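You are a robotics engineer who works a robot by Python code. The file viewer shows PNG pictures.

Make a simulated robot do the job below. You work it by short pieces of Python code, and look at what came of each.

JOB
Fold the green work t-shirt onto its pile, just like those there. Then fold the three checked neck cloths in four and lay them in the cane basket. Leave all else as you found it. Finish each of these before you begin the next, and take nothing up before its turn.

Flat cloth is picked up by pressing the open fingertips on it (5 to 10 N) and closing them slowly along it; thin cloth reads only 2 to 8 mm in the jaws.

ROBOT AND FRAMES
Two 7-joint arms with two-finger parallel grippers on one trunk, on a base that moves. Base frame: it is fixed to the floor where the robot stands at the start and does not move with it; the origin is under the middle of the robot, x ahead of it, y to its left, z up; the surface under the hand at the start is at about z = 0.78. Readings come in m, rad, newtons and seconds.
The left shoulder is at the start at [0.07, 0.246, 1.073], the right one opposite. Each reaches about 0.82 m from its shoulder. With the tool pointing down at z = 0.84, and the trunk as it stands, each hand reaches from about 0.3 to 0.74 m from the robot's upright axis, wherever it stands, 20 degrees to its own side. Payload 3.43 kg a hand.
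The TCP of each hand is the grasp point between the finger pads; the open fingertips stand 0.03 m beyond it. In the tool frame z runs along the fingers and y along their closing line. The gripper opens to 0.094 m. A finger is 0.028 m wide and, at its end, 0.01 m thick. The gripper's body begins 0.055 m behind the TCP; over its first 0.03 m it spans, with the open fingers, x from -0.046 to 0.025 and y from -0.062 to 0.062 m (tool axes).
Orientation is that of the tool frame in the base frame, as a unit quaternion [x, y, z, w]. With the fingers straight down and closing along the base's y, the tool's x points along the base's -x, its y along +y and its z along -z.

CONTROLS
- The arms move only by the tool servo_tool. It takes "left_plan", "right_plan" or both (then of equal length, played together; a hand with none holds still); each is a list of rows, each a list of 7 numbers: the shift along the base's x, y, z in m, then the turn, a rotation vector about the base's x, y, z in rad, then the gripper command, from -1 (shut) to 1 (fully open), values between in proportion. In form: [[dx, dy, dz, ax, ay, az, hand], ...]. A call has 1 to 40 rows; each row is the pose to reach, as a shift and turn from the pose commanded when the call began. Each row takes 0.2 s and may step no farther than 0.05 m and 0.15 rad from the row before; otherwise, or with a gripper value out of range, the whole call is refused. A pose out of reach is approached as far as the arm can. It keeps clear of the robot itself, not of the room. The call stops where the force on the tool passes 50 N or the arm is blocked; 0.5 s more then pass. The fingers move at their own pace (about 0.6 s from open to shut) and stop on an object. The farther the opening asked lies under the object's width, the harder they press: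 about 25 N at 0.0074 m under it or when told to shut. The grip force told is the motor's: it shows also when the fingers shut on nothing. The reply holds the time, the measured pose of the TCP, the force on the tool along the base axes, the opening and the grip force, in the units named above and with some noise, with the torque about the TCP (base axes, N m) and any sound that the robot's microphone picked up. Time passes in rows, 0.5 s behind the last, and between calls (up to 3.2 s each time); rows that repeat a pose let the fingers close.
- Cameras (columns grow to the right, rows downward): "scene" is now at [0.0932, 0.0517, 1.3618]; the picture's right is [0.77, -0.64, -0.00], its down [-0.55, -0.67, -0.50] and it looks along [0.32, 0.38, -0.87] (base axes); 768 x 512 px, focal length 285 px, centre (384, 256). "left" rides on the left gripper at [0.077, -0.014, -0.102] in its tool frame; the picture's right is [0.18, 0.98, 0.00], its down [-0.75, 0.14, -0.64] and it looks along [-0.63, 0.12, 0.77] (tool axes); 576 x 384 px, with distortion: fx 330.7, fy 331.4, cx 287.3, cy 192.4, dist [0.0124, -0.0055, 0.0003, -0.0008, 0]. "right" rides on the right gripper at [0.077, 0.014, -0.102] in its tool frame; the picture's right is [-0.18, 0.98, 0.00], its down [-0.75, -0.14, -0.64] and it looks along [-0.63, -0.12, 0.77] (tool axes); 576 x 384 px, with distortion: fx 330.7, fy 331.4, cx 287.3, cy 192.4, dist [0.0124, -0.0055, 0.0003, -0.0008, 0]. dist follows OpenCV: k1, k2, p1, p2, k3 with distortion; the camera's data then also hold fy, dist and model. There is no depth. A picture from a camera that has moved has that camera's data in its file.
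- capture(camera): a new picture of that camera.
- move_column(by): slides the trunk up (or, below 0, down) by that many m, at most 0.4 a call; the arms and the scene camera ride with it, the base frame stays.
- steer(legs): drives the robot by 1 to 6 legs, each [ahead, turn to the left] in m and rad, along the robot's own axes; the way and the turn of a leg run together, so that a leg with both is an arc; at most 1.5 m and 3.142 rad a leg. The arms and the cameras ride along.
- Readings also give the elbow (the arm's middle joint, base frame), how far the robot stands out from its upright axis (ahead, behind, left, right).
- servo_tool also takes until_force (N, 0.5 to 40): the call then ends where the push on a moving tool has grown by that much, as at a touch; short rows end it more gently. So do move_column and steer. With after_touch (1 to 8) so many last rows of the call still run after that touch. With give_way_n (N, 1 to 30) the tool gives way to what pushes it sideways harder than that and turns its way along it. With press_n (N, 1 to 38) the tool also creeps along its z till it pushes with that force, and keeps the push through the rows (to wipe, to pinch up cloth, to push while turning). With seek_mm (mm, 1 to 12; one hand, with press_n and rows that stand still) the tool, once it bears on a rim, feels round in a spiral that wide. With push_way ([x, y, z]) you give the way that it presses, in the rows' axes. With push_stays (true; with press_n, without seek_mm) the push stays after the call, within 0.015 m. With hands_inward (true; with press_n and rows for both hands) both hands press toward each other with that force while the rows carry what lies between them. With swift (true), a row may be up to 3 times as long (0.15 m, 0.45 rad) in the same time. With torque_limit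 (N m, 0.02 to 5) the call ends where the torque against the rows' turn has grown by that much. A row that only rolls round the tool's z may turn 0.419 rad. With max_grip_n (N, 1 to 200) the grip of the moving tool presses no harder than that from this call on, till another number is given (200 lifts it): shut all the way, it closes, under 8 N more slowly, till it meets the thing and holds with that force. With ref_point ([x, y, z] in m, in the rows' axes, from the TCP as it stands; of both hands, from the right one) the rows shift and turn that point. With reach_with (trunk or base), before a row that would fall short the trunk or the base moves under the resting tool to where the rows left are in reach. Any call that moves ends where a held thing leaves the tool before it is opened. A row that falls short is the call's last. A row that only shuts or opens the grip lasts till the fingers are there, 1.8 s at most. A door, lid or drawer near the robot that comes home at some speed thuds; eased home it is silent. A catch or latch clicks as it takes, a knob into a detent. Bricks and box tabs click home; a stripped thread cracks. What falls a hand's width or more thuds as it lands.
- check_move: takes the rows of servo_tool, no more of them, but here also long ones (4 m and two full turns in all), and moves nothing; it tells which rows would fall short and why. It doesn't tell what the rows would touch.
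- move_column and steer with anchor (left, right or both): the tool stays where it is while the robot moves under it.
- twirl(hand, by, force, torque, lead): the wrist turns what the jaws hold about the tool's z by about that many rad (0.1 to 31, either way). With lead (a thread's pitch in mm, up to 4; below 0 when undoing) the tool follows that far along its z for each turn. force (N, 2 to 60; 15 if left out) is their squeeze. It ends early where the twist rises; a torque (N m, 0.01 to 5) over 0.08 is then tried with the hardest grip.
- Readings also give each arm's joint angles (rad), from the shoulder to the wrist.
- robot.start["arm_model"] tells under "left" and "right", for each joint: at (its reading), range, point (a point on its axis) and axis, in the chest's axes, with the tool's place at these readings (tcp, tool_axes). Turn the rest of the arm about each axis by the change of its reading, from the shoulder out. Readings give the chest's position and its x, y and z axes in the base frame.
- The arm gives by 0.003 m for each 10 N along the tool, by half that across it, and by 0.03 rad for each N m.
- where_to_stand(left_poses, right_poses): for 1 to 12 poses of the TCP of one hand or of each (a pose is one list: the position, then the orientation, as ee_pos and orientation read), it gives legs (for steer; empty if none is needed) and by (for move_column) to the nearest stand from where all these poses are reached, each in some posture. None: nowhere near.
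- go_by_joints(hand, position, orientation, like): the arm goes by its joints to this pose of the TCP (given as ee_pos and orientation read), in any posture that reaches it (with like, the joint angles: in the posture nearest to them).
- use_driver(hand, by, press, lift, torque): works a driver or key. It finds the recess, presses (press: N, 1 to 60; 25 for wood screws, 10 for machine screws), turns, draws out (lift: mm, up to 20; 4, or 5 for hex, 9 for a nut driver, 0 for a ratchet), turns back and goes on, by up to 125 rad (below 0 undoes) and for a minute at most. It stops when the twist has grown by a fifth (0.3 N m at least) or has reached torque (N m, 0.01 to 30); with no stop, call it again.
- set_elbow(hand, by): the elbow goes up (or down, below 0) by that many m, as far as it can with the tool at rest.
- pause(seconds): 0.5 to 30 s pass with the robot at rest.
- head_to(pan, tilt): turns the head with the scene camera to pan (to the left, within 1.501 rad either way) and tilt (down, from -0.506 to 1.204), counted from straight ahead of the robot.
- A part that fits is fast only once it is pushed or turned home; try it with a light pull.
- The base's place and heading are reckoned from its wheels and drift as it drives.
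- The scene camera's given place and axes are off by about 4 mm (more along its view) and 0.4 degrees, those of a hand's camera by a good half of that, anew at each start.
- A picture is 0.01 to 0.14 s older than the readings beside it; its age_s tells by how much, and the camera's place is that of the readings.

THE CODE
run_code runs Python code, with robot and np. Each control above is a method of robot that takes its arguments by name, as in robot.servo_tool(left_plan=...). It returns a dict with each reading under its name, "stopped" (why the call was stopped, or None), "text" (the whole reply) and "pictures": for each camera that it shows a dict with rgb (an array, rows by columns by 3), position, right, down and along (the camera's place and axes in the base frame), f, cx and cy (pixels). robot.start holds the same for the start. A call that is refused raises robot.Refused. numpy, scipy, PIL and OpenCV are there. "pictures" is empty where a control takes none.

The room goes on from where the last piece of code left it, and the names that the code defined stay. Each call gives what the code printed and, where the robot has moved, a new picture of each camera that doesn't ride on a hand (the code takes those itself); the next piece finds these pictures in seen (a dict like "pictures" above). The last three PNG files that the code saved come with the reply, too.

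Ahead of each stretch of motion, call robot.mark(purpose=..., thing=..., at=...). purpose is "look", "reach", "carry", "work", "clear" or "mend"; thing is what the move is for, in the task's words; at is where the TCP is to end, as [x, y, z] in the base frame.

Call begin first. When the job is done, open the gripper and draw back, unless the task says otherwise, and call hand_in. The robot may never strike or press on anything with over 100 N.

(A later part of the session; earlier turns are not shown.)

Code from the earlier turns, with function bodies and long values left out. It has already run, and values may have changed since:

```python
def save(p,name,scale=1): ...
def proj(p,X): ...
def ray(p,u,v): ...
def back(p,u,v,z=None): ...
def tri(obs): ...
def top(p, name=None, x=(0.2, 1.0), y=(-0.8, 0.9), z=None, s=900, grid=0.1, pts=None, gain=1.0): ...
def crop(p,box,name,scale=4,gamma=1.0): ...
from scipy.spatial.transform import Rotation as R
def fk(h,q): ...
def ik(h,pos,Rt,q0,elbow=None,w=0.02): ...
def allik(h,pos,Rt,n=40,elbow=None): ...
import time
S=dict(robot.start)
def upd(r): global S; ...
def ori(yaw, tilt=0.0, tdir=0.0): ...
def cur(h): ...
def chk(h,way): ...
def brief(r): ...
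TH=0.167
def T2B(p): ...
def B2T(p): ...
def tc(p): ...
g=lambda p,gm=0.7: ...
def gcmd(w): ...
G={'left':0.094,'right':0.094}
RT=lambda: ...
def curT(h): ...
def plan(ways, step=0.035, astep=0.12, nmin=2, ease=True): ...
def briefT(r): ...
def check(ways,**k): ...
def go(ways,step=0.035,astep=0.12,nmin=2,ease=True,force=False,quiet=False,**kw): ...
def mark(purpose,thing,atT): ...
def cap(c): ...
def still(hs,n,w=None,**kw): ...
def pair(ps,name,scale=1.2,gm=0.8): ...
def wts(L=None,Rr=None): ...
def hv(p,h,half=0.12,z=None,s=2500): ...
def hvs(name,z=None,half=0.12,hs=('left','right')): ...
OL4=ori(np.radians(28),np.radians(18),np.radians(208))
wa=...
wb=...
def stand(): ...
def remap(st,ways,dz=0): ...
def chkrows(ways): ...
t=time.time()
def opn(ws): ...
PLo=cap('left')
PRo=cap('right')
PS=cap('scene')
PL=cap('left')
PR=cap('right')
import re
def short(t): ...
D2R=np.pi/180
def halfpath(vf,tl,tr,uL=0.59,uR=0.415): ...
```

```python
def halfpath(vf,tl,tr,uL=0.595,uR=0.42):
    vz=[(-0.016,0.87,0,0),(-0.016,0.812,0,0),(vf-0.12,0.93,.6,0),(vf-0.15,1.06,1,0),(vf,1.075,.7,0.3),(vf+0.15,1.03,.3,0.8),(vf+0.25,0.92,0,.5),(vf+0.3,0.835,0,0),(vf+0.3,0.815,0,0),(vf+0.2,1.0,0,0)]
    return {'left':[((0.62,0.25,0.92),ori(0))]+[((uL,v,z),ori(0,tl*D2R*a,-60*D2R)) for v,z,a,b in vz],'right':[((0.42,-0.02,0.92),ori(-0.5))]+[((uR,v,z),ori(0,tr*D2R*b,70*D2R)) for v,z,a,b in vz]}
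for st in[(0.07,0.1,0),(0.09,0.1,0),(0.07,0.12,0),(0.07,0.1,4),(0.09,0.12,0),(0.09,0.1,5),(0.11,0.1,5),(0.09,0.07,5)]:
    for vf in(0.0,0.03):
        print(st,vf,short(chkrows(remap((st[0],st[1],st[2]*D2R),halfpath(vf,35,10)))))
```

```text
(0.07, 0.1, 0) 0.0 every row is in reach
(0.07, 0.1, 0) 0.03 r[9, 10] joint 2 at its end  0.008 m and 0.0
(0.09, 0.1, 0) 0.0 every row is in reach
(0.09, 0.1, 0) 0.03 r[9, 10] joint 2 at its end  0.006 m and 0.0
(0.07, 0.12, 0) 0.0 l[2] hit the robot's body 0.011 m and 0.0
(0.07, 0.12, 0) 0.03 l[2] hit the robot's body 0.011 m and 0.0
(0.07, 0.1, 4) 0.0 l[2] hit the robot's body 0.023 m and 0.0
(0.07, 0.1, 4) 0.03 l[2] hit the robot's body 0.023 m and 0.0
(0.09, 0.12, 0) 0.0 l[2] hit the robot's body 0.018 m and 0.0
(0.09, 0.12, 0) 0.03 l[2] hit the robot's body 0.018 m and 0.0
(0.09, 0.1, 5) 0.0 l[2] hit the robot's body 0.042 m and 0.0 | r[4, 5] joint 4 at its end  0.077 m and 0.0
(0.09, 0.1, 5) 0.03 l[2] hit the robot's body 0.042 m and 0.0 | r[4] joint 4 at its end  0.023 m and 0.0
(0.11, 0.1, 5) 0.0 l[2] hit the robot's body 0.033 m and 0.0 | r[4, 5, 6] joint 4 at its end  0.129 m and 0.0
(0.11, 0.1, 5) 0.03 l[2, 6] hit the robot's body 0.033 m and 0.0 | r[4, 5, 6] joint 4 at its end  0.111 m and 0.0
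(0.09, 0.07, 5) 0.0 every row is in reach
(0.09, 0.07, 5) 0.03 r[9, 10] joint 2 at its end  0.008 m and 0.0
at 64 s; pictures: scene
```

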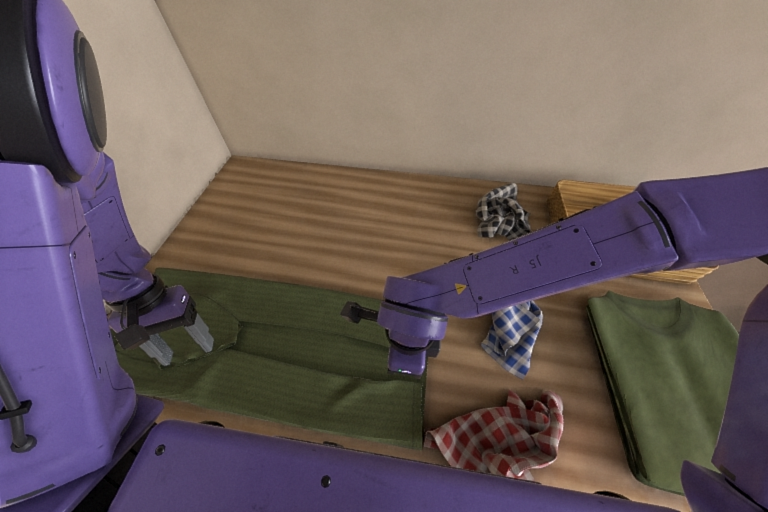

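```python
def legs_to(u,v,psi,back=None):
    s=stand();d=np.array([u-s[0],v-s[1]]);L=np.linalg.norm(d);a=np.arctan2(d[1],d[0])
    wr=lambda x:(x+np.pi)%(2*np.pi)-np.pi
    if back is None: back=abs(wr(a-s[2]))>np.pi/2
    if back:a=wr(a+np.pi);L=-L
    return [[0.0,float(wr(a-s[2]))],[float(L),0.0],[0.0,float(wr(psi-a))]]
st=(0.08,0.098,0.0)
mark('reach','green work t-shirt',(0.595,-0.016,0.812))
w=remap(st,{'left':[((0.42,0.44,0.91),ori(20*D2R),0.05),((0.56,0.2,0.92),ori(0),0.046),((0.595,0.02,0.91),ori(0),0.046)],'right':[((0.37,0.08,0.91),ori(-70*D2R),0.03),((0.41,0.02,0.91),ori(-30*D2R),0.046),((0.42,-0.016,0.91),ori(0),0.046)]})
go(w,step=0.04,quiet=True)
lg=legs_to(*st);print(lg)
briefT(robot.steer(legs=lg))
go({'left':[((0.595,-0.016,0.85),ori(0))],'right':[((0.42,-0.016,0.85),ori(0))]})
PS=cap('scene');PL=cap('left');PR=cap('right')
top(g(PS),'t.png',x=(0.3,0.8),y=(-0.2,0.7),z=0.787,s=1600,grid=0.05)
hvs('v.png',0.785,0.12)
```

```text
[[0.0, -0.6063317689121046], [-0.16869519916132011, 0.0], [0.0, 0.6003317689121044]]
t 73.0 stopped None
  left [0.5936, 0.0277, 0.9102] yaw 1 z [-0.0, 0.0, -1.0] F [0.5, 0.3, -0.2] w 0.0466 gf 0.0 q [2.22, -0.27, 0.7, 1.19, -0.09, -1.31, 1.22] el [0.38, 0.25, 1.22]
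  right [0.4194, -0.0115, 0.9101] yaw 1 z [0.0, 0.0, -1.0] F [-0.1, 0.5, 0.0] w 0.0462 gf 0.0 q [2.3, 0.68, 0.97, 2.33, 1.55, 1.36, -2.13] el [0.34, -0.31, 1.22]
  base [0.074, 0.095] 0.016 chestz 1.0793 out [0.57, 0.27, 0.31, 0.49]
t 74.7 stopped None
  left [0.5947, -0.0158, 0.85] yaw -0 z [0.0, -0.0, -1.0] F [0.6, 0.1, 0.2] w 0.0466 gf 0.1 q [1.92, -0.31, 0.86, 0.99, -0.39, -1.37, 1.37] el [0.4, 0.24, 1.15]
  right [0.4201, -0.0154, 0.8498] yaw 0 z [-0.0, -0.0, -1.0] F [-0.6, 0.3, 0.1] w 0.0462 gf 0.0 q [2.18, 0.64, 0.88, 2.32, 1.42, 1.23, -2.0] el [0.36, -0.3, 1.2]
  base [0.074, 0.095] 0.014 chestz 1.0789 out [0.57, 0.27, 0.32, 0.48]
  > left joints allow a turn about the tool's z of: [4.712, -0.698]
  > right joints allow a turn about the tool's z of: [6.109, -0.873]
at 75 s; pictures: scene, t.png, v.png
```

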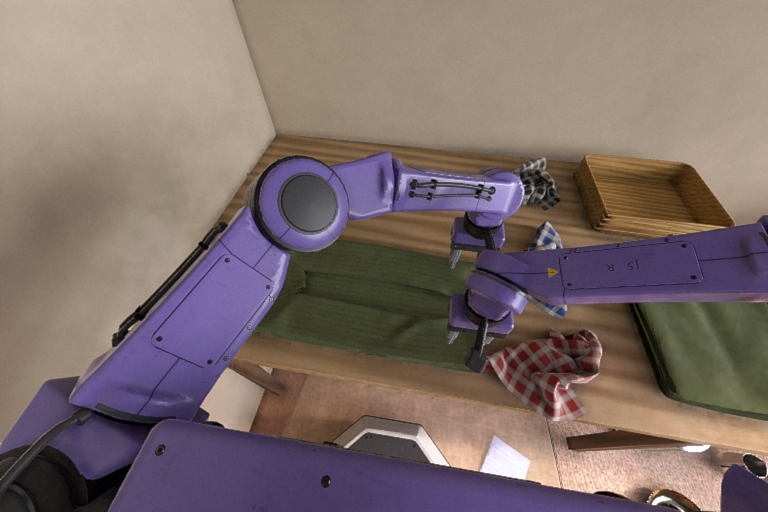

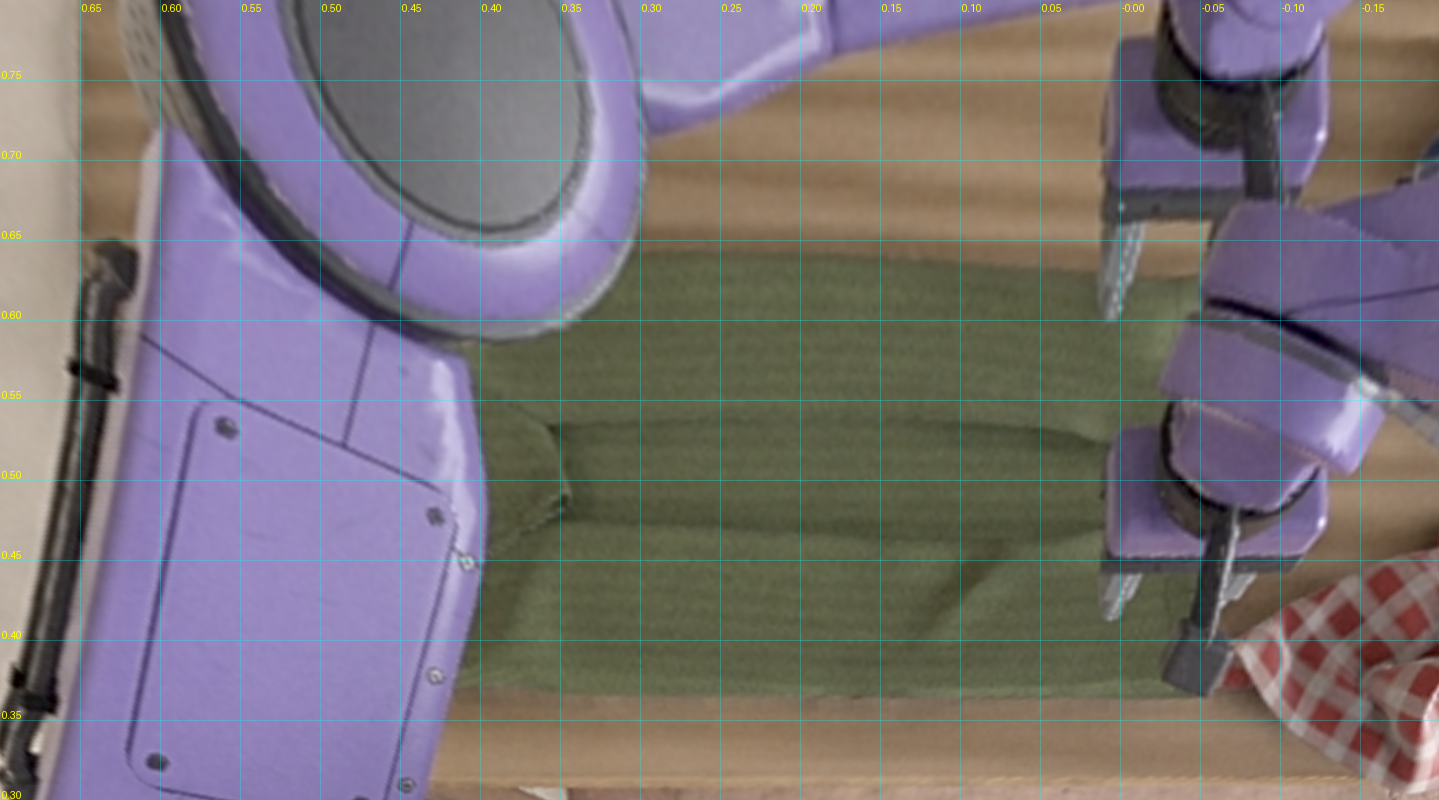

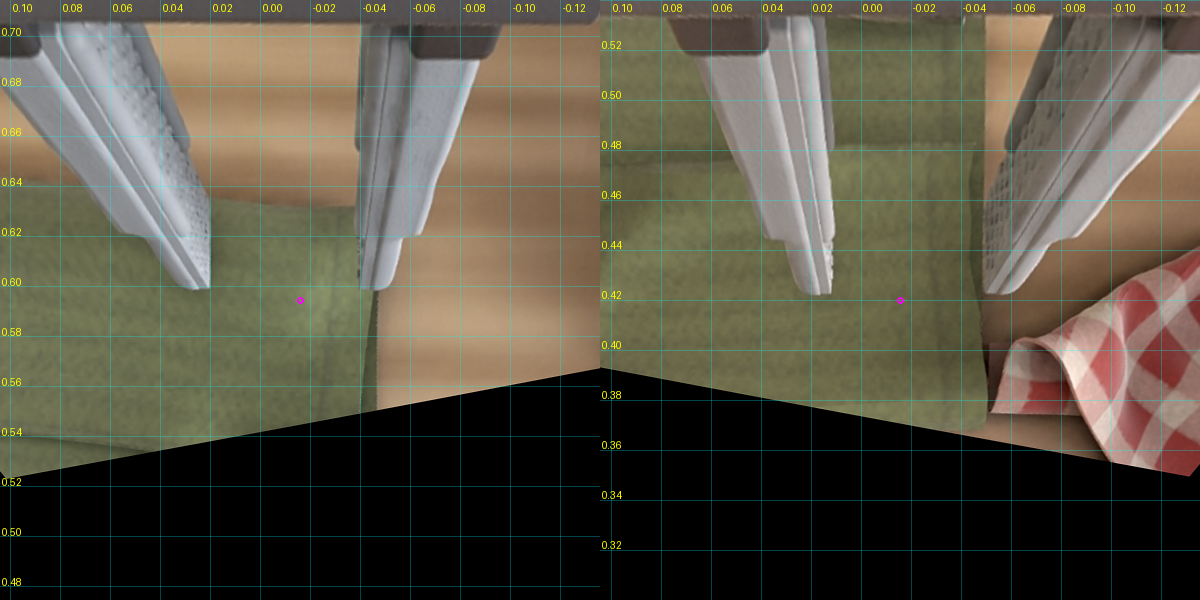

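```python
uL,uR=0.592,0.415
go({'left':[((uL,-0.009,0.821),)],'right':[((uR,-0.009,0.821),)]},ease=False,step=0.016,quiet=True)
still(['left','right'],4,press_n=7)
still(['left','right'],5,w=0.0,press_n=7,max_grip_n=10)
PS=cap('scene');PL=cap('left');PR=cap('right')
pair([PL,PR],'h.png')
vf=0.01
def seg(vz,tl=35,tr=10):
    return {'left':[((uL,v,z),ori(0,tl*D2R*a,-60*D2R)) for v,z,a,b in vz],'right':[((uR,v,z),ori(0,tr*D2R*b,70*D2R)) for v,z,a,b in vz]}
A=[(-0.025,0.86,0.15,0),(vf-0.10,0.95,.6,0),(vf-0.15,1.06,1,0)]
B=[(vf,1.075,.7,0.3),(vf+0.15,1.03,.3,0.8),(vf+0.25,0.92,0,.5),(vf+0.3,0.835,0,0)]
print(short(check(seg(A+B))))
```

```text
t 77.5 stopped None
  left [0.5921, -0.0094, 0.8154] yaw -0 z [0.0, 0.0, -1.0] F [0.5, 0.0, 2.2] w 0.0462 gf 0.0 q [1.88, -0.32, 0.81, 1.01, -0.42, -1.29, 1.35] el [0.41, 0.23, 1.14]
  right [0.4147, -0.0092, 0.8156] yaw 0 z [-0.0, -0.0, -1.0] F [-0.1, 0.0, 2.9] w 0.0462 gf 0.2 q [2.09, 0.58, 0.84, 2.3, 1.33, 1.16, -1.9] el [0.38, -0.29, 1.18]
  base [0.074, 0.095] 0.014 chestz 1.0789 out [0.57, 0.27, 0.32, 0.46]
  > left joints allow a turn about the tool's z of: [4.712, -0.698]
  > right joints allow a turn about the tool's z of: [6.109, -1.047]
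t 81.6 stopped None
  left [0.5917, -0.0092, 0.8143] yaw -0 z [0.0, -0.0, -1.0] F [0.7, 1.2, 6.2] w 0.0096 gf 12.9 q [1.88, -0.32, 0.81, 1.01, -0.42, -1.28, 1.34] el [0.41, 0.23, 1.14]
  right [0.4142, -0.009, 0.8146] yaw 0 z [0.0, 0.0, -1.0] F [0.9, -0.1, 7.6] w 0.0056 gf 16.2 q [2.09, 0.58, 0.84, 2.31, 1.33, 1.15, -1.9] el [0.38, -0.29, 1.18]
  base [0.074, 0.095] 0.014 chestz 1.0789 out [0.57, 0.27, 0.32, 0.46]
  > left joints allow a turn about the tool's z of: [4.712, -0.698]
  > right joints allow a turn about the tool's z of: [6.109, -1.047]
26 rows: every row is in reach
at 82 s; pictures: scene, h.png
```

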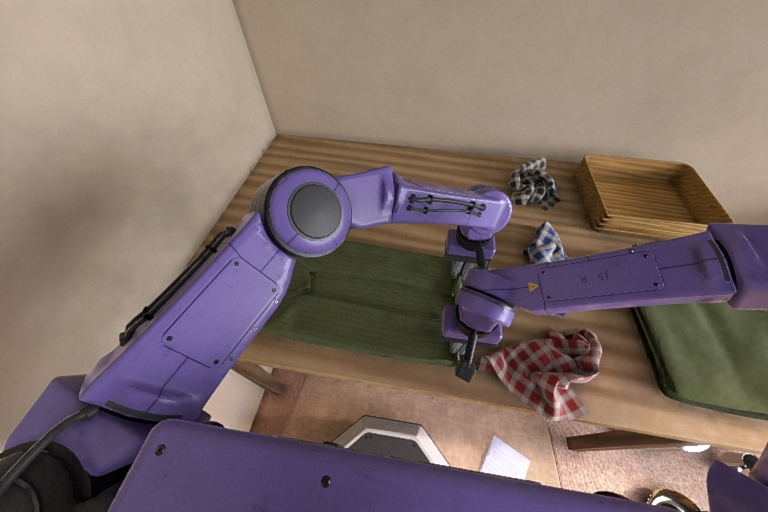

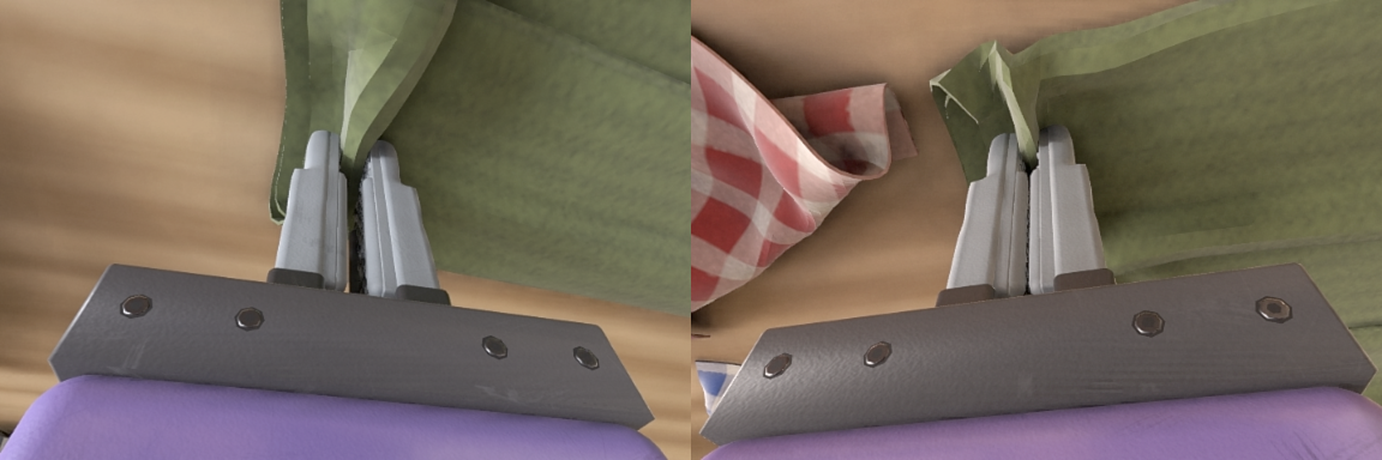

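```python
mark('work','green work t-shirt',(uL,vf-0.10,0.95))
go(seg(A[:2]),step=0.025)
PS=cap('scene');PL=cap('left');PR=cap('right')
pair([PL,PR],'h.png');crop(PS,(200,150,640,420),'c.png',3,0.7)
```

```text
t 84.1 stopped None
  left [0.5924, -0.0896, 0.9473] yaw 2 z [0.18, -0.31, -0.93] F [-0.7, -0.4, 0.3] w 0.0092 gf 11.1 q [2.12, -0.27, 0.98, 1.12, -0.46, -1.04, 1.35] el [0.38, 0.24, 1.2]
  right [0.4151, -0.0902, 0.9472] yaw 0 z [-0.0, 0.0, -1.0] F [0.1, 1.0, -0.2] w 0.0059 gf 10.8 q [2.56, 1.0, 0.79, 2.42, 1.53, 1.55, -2.42] el [0.27, -0.38, 1.21]
  base [0.074, 0.095] 0.014 chestz 1.0794 out [0.55, 0.27, 0.31, 0.55]
  > left joints allow a turn about the tool's z of: [4.712, -0.698]
  > right joints allow a turn about the tool's z of: [5.411, -0.524]
at 84 s; pictures: scene, h.png, c.png
```

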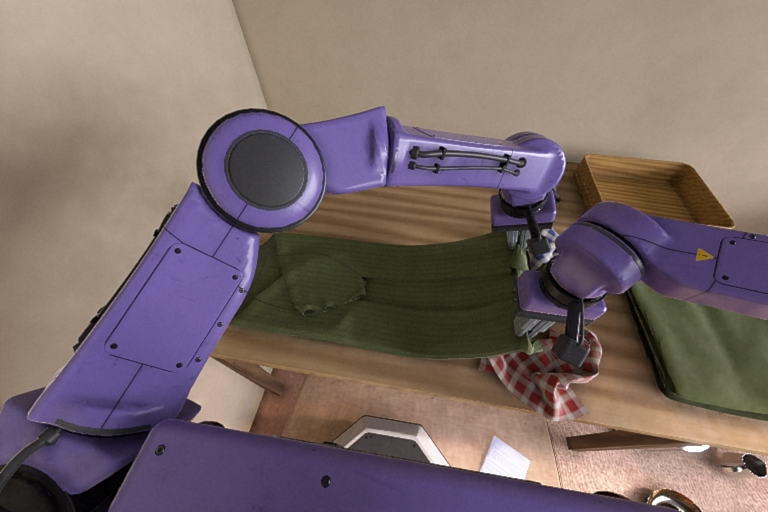

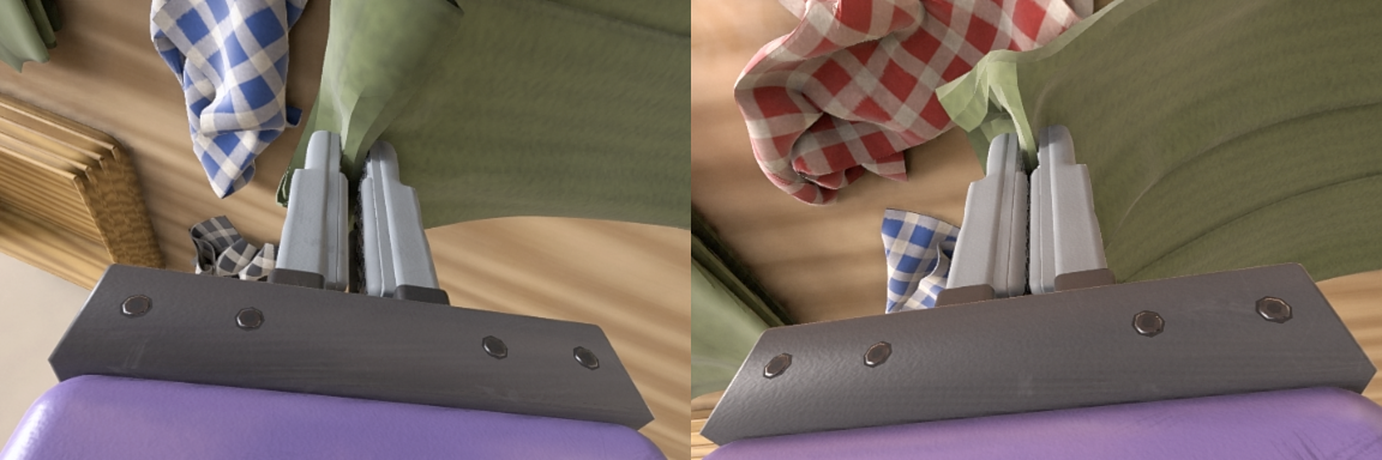

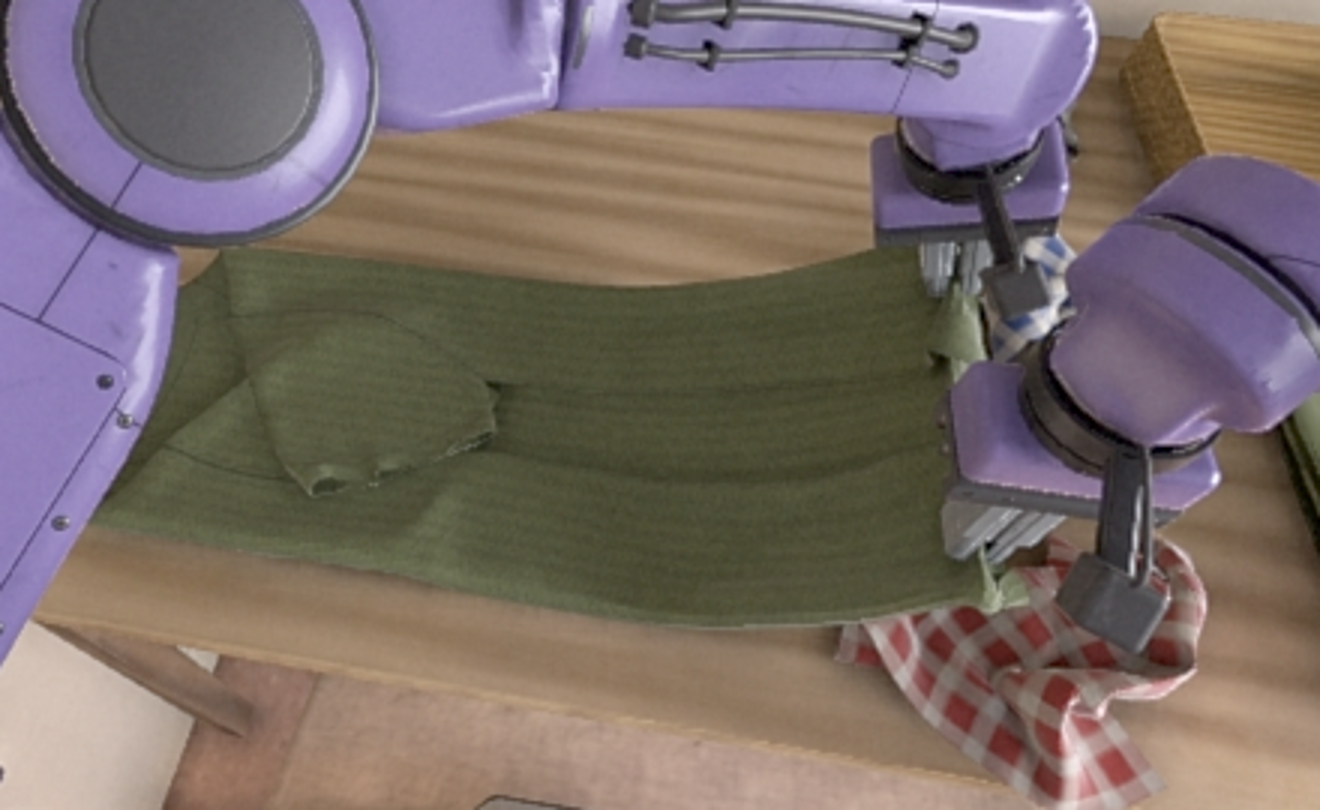

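```python
mark('work','green work t-shirt',(uL,vf,1.07))
go(seg(A[2:]+[(vf,1.065,.7,0.3)]),step=0.028)
PS=cap('scene');PL=cap('left');PR=cap('right')
pair([PL,PR],'h.png');top(g(PS),'t.png',x=(0.3,0.8),y=(-0.2,0.7),z=0.785,s=1600,grid=0.05)
```

```text
t 87.5 stopped None
  left [0.5924, 0.0098, 1.0651] yaw 2 z [0.21, -0.36, -0.91] F [-0.7, -1.7, 0.5] w 0.0089 gf 11.2 q [2.35, 0.11, 1.06, 1.42, -0.41, -1.14, 1.31] el [0.36, 0.35, 1.27]
  right [0.4158, 0.0101, 1.0655] yaw -0 z [0.02, 0.04, -1.0] F [0.4, -0.1, -0.9] w 0.0059 gf 11.3 q [2.44, 0.72, 1.29, 2.15, 1.72, 1.77, -2.35] el [0.31, -0.32, 1.25]
  base [0.074, 0.095] 0.014 chestz 1.0793 out [0.55, 0.27, 0.33, 0.48]
  > left joints allow a turn about the tool's z of: [4.887, -2.269]
  > right joints allow a turn about the tool's z of: [5.585, -0.524]
at 88 s; pictures: scene, h.png, t.png
```

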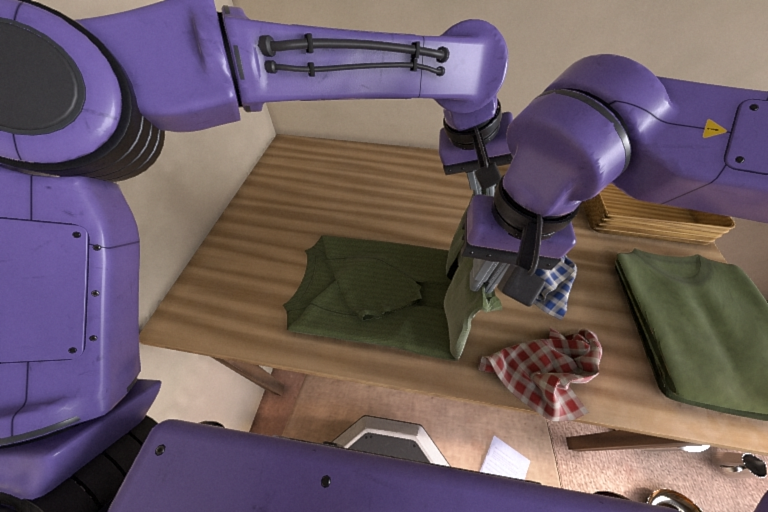

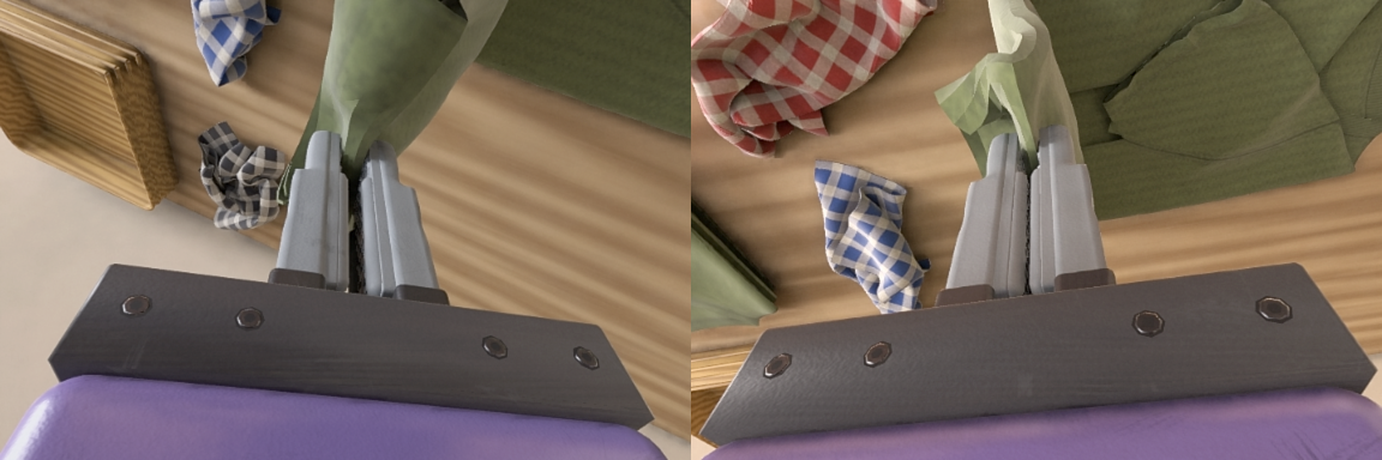

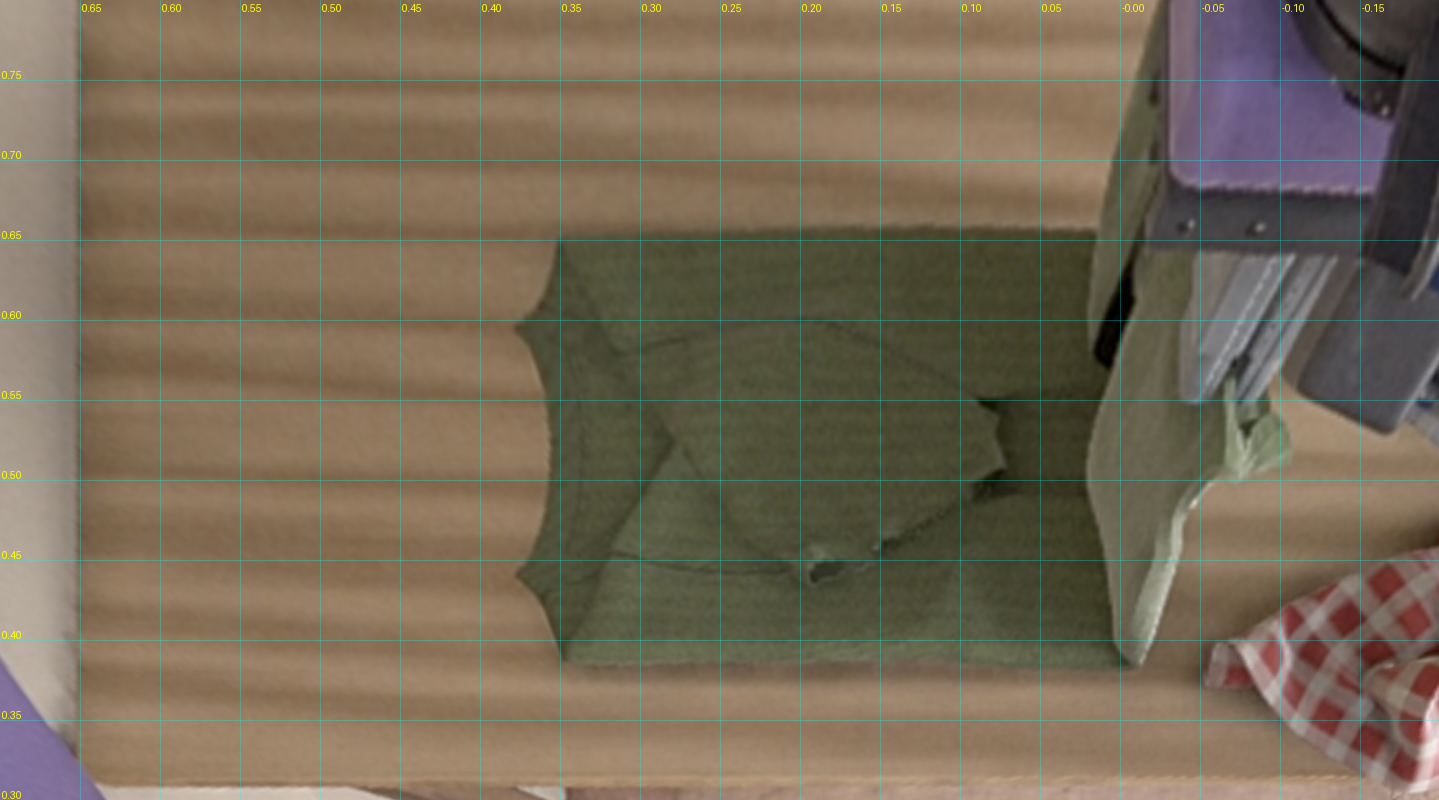

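```python
uL,uR=0.611,0.434
w=seg([(0.13,1.035,.3,0.6),(0.235,0.93,0,.4),(0.295,0.838,0,0)])
print(short(check(w)))
mark('work','green work t-shirt',(uL,0.295,0.838))
go(w,step=0.028)
PS=cap('scene');PL=cap('left');PR=cap('right')
pair([PL,PR],'h.png');top(g(PS),'t.png',x=(0.3,0.8),y=(-0.2,0.7),z=0.79,s=1600,grid=0.05);hvs('v.png',0.79,0.14)
```

```text
13 rows: every row is in reach
t 92.0 stopped None
  left [0.6106, 0.2948, 0.8379] yaw -0 z [-0.0, -0.0, -1.0] F [1.1, -0.9, -0.6] w 0.0089 gf 10.0 q [2.1, 0.52, 0.69, 1.62, -0.73, -1.19, 1.06] el [0.38, 0.47, 1.19]
  right [0.4338, 0.2948, 0.838] yaw -0 z [0.0, 0.0, -1.0] F [0.0, -0.5, 0.5] w 0.0059 gf 10.8 q [1.88, -0.37, 1.16, 1.32, 1.62, 1.38, -1.98] el [0.4, -0.02, 1.14]
  base [0.074, 0.095] 0.014 chestz 1.0795 out [0.6, 0.27, 0.45, 0.32]
  > left joints allow a turn about the tool's z of: [4.363, -2.967]
  > right joints allow a turn about the tool's z of: [1.571, -0.873]
at 92 s; pictures: scene, h.png, t.png, v.png
```

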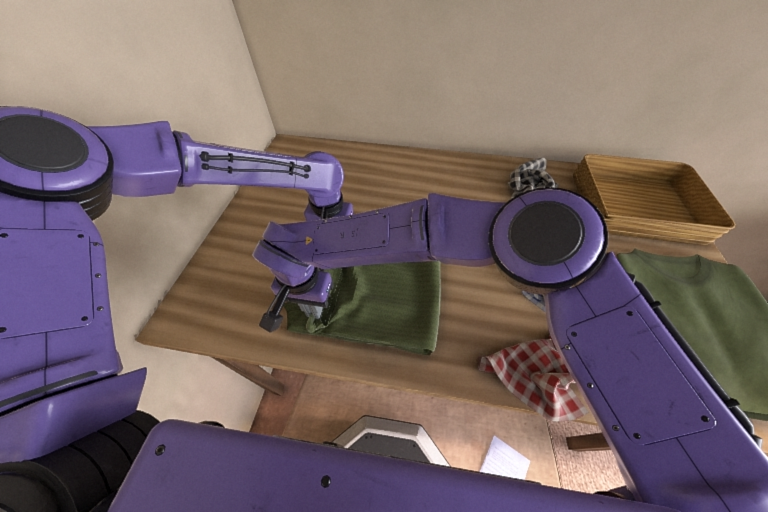

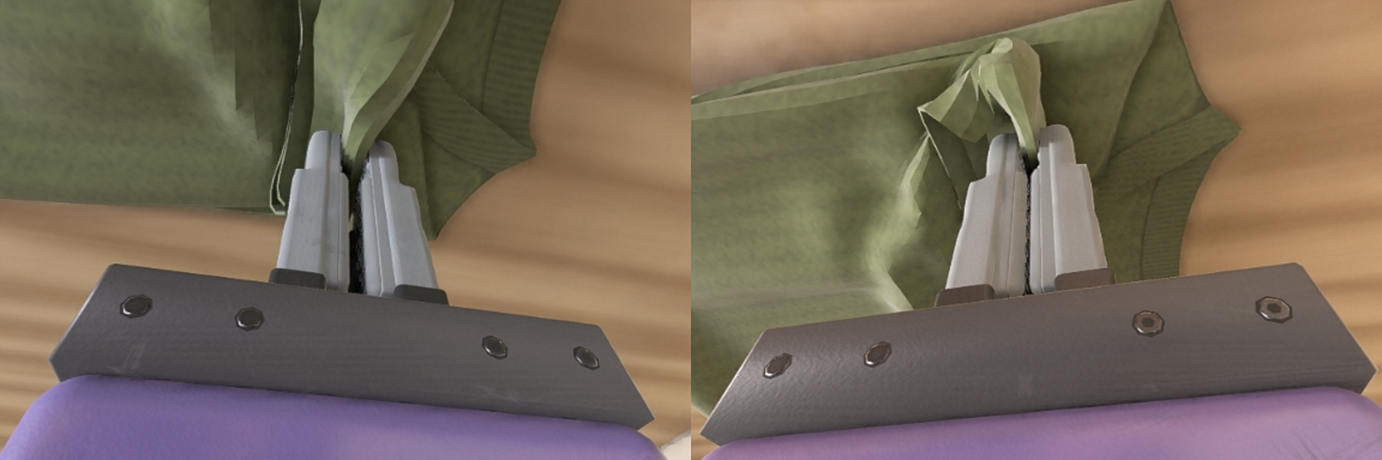

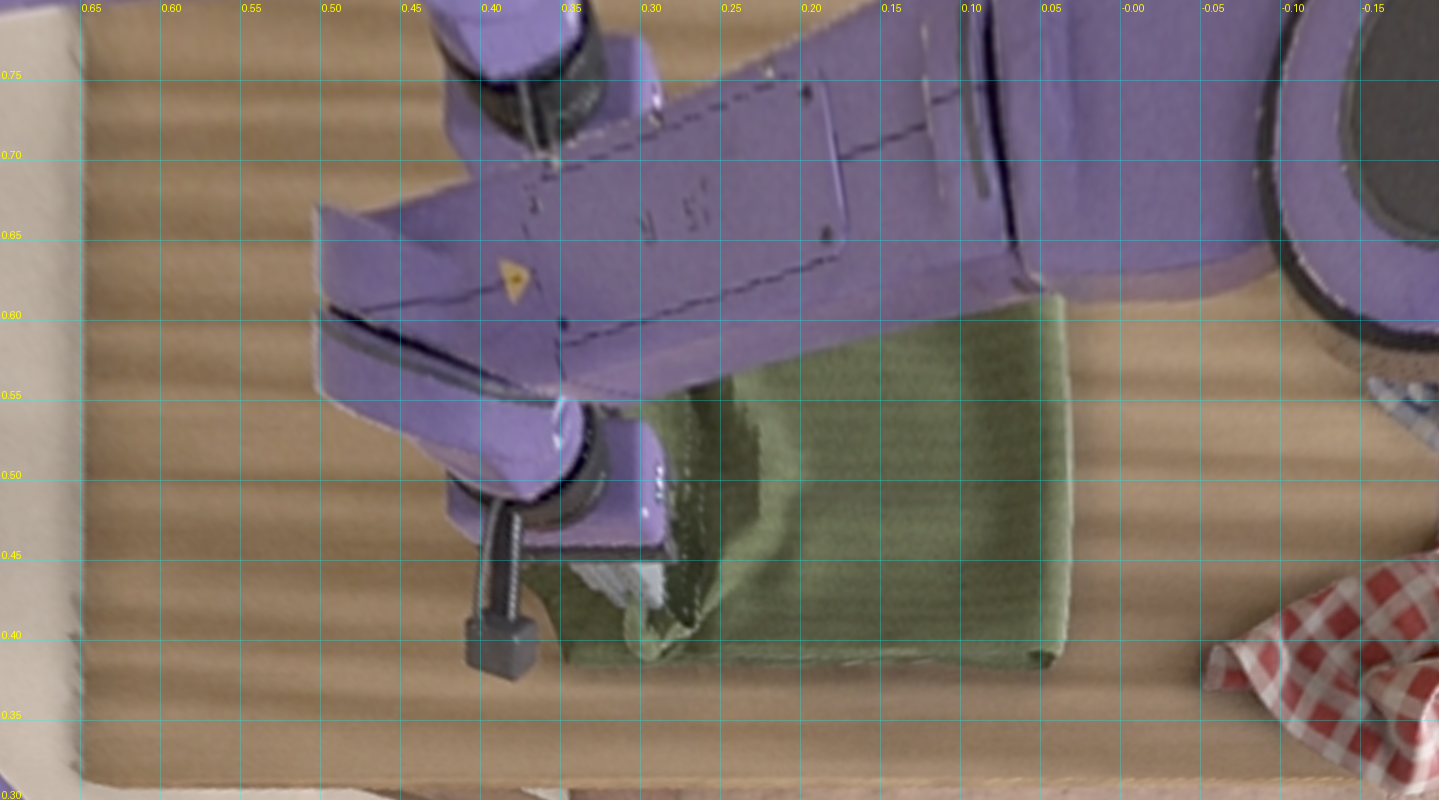

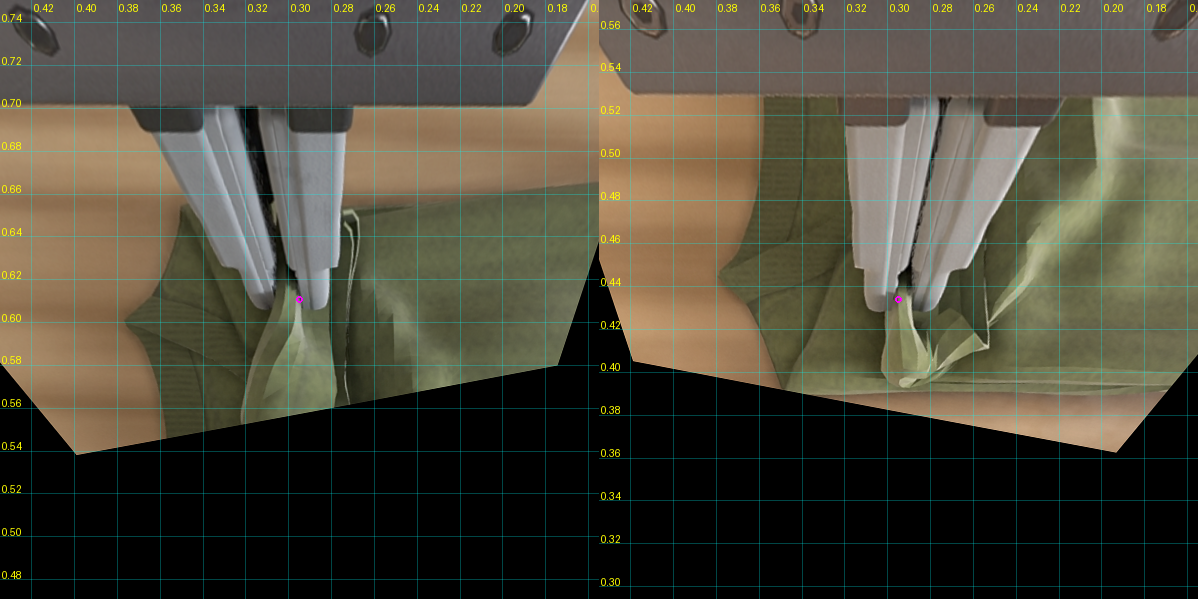

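```python
mark('clear','green work t-shirt',(uL,0.27,0.87))
opn({'left':0.035,'right':0.035})
PLo=cap('left');PRo=cap('right')
go({'left':[((uL,0.297,0.865),None,0.035),((uL-0.01,0.26,0.875),None,0.03)],'right':[((uR,0.297,0.865),None,0.035),((uR,0.26,0.875),None,0.03)]},step=0.025)
PS=cap('scene');PL=cap('left');PR=cap('right')
pair([PLo,PRo],'o.png');pair([PL,PR],'h.png');hvs('v.png',0.795,0.14)
```

```text
t 94.4 stopped None
  left [0.6012, 0.2607, 0.8748] yaw -0 z [-0.0, -0.0, -1.0] F [0.6, 0.4, -0.1] w 0.0307 gf 0.0 q [2.18, 0.46, 0.73, 1.66, -0.65, -1.25, 1.13] el [0.37, 0.46, 1.21]
  right [0.4338, 0.2596, 0.8748] yaw -0 z [0.0, -0.0, -1.0] F [-0.5, 0.7, -0.3] w 0.0289 gf 0.2 q [1.99, -0.23, 1.2, 1.49, 1.66, 1.39, -1.97] el [0.4, -0.05, 1.18]
  base [0.074, 0.095] 0.014 chestz 1.0802 out [0.59, 0.27, 0.44, 0.31]
  > left joints allow a turn about the tool's z of: [4.538, -2.618]
  > right joints allow a turn about the tool's z of: [4.887, -0.873]
at 94 s; pictures: scene, o.png, h.png, v.png
```

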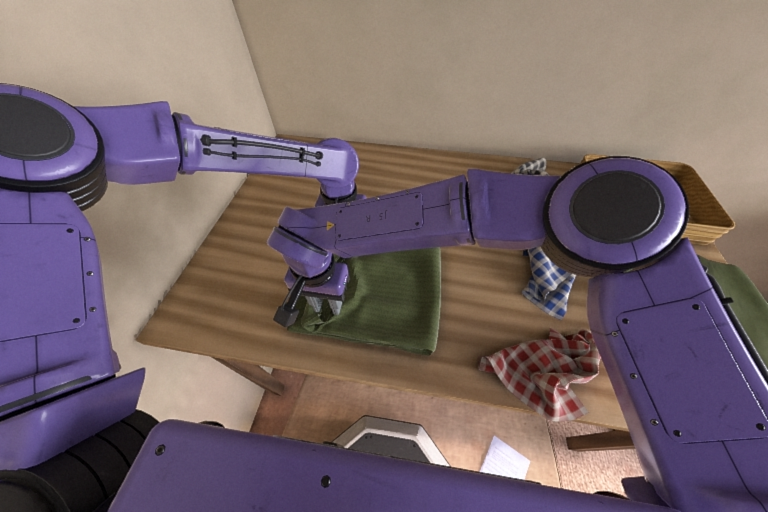

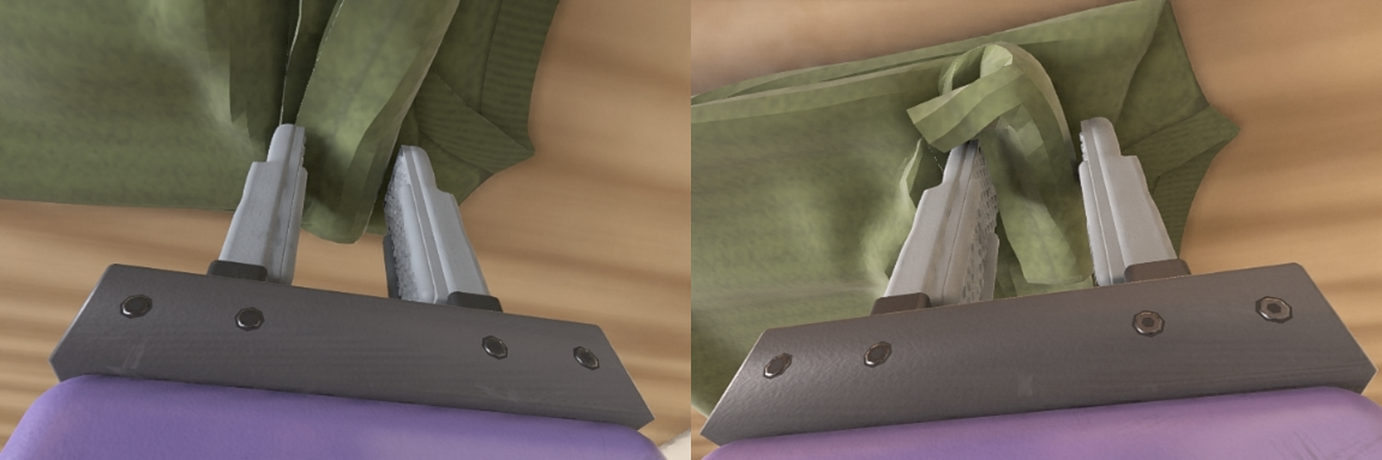

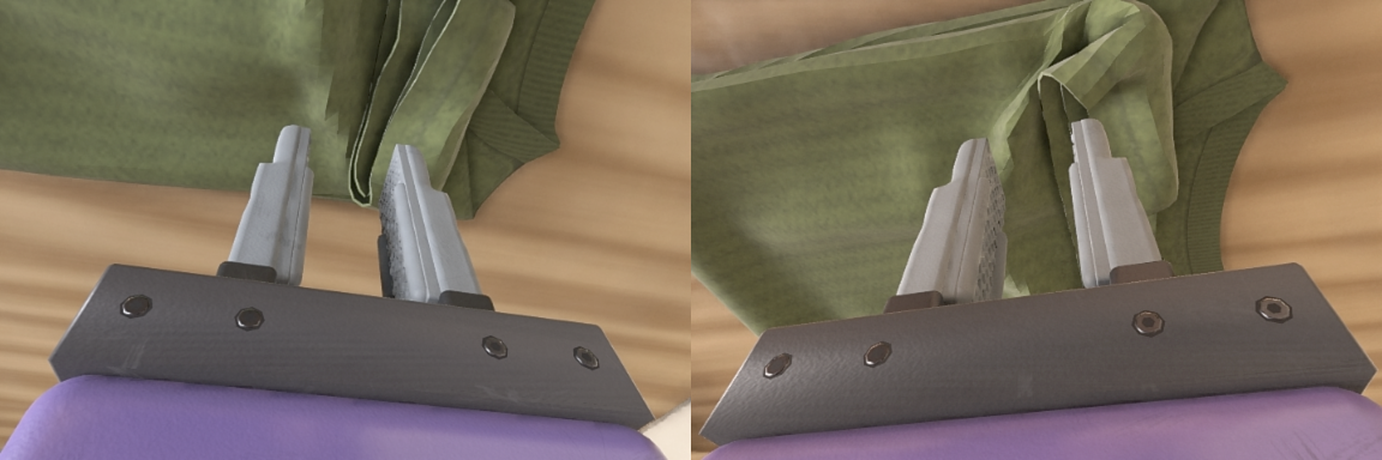

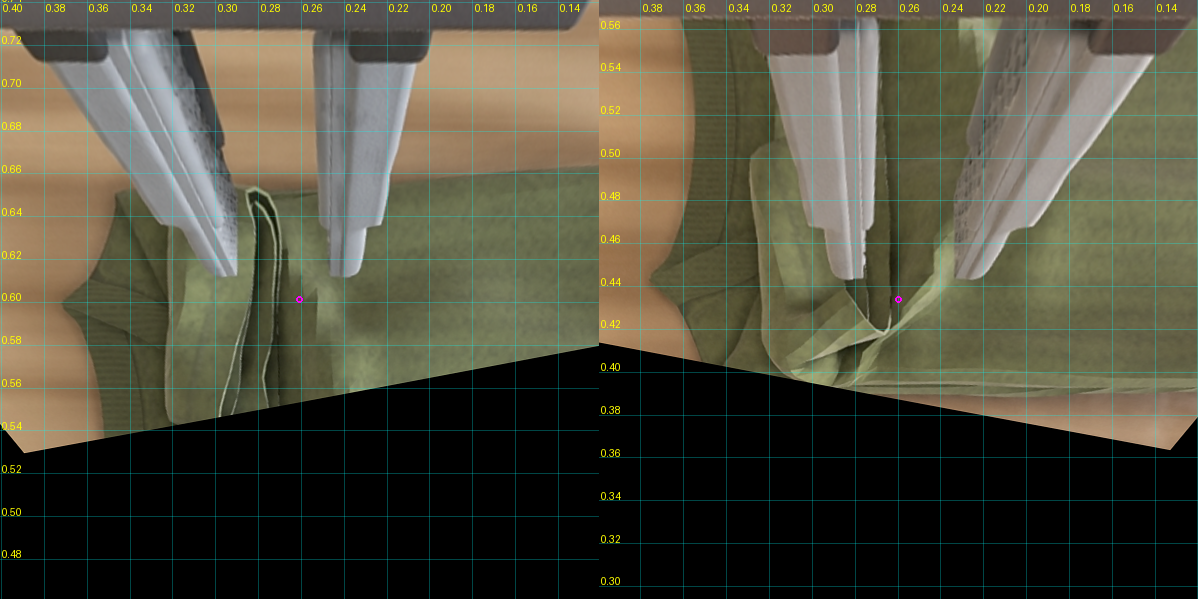

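```python
oT=ori(0,24*D2R,90*D2R)
wa={'left':[((0.598,0.232,0.865),None,0.016),((0.596,0.228,0.832),None,0.014)],'right':[((0.44,0.222,0.868),ori(0,15*D2R,90*D2R),0.016),((0.442,0.214,0.836),oT,0.014)]}
wb={'left':[((0.596,0.29,0.829),),((0.596,0.362,0.826),),((0.60,0.37,0.87),)],'right':[((0.442,0.278,0.833),),((0.442,0.35,0.83),),((0.44,0.352,0.874),)]}
print(short(check({h:wa[h]+wb[h] for h in wa})))
mark('work','green work t-shirt',(0.60,0.37,0.87))
go(wa,quiet=True);go(wb,step=0.018)
PS=cap('scene');PL=cap('left');PR=cap('right')
pair([PL,PR],'h.png');hvs('v.png',0.79,0.16);top(g(PS),'t.png',x=(0.3,0.8),y=(-0.2,0.7),z=0.79,s=1600,grid=0.05)
```

```text
11 rows: every row is in reach
t 99.6 stopped None
  left [0.6001, 0.3701, 0.8704] yaw -0 z [0.0, -0.0, -1.0] F [-0.0, 0.4, -0.1] w 0.0126 gf 0.2 q [2.24, 0.71, 0.62, 1.7, -0.73, -1.28, 0.96] el [0.34, 0.52, 1.2]
  right [0.4393, 0.3521, 0.8743] yaw 0 z [-0.0, 0.41, -0.91] F [-1.0, 0.4, 0.1] w 0.0141 gf 0.0 q [1.78, -0.24, 1.3, 1.4, 1.55, 1.03, -1.82] el [0.42, -0.05, 1.12]
  base [0.074, 0.095] 0.014 chestz 1.0793 out [0.59, 0.27, 0.5, 0.31]
  > left joints allow a turn about the tool's z of: [4.189, -3.142]
  > right joints allow a turn about the tool's z of: [4.887, -1.047]
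at 100 s; pictures: scene, h.png, v.png, t.png
```

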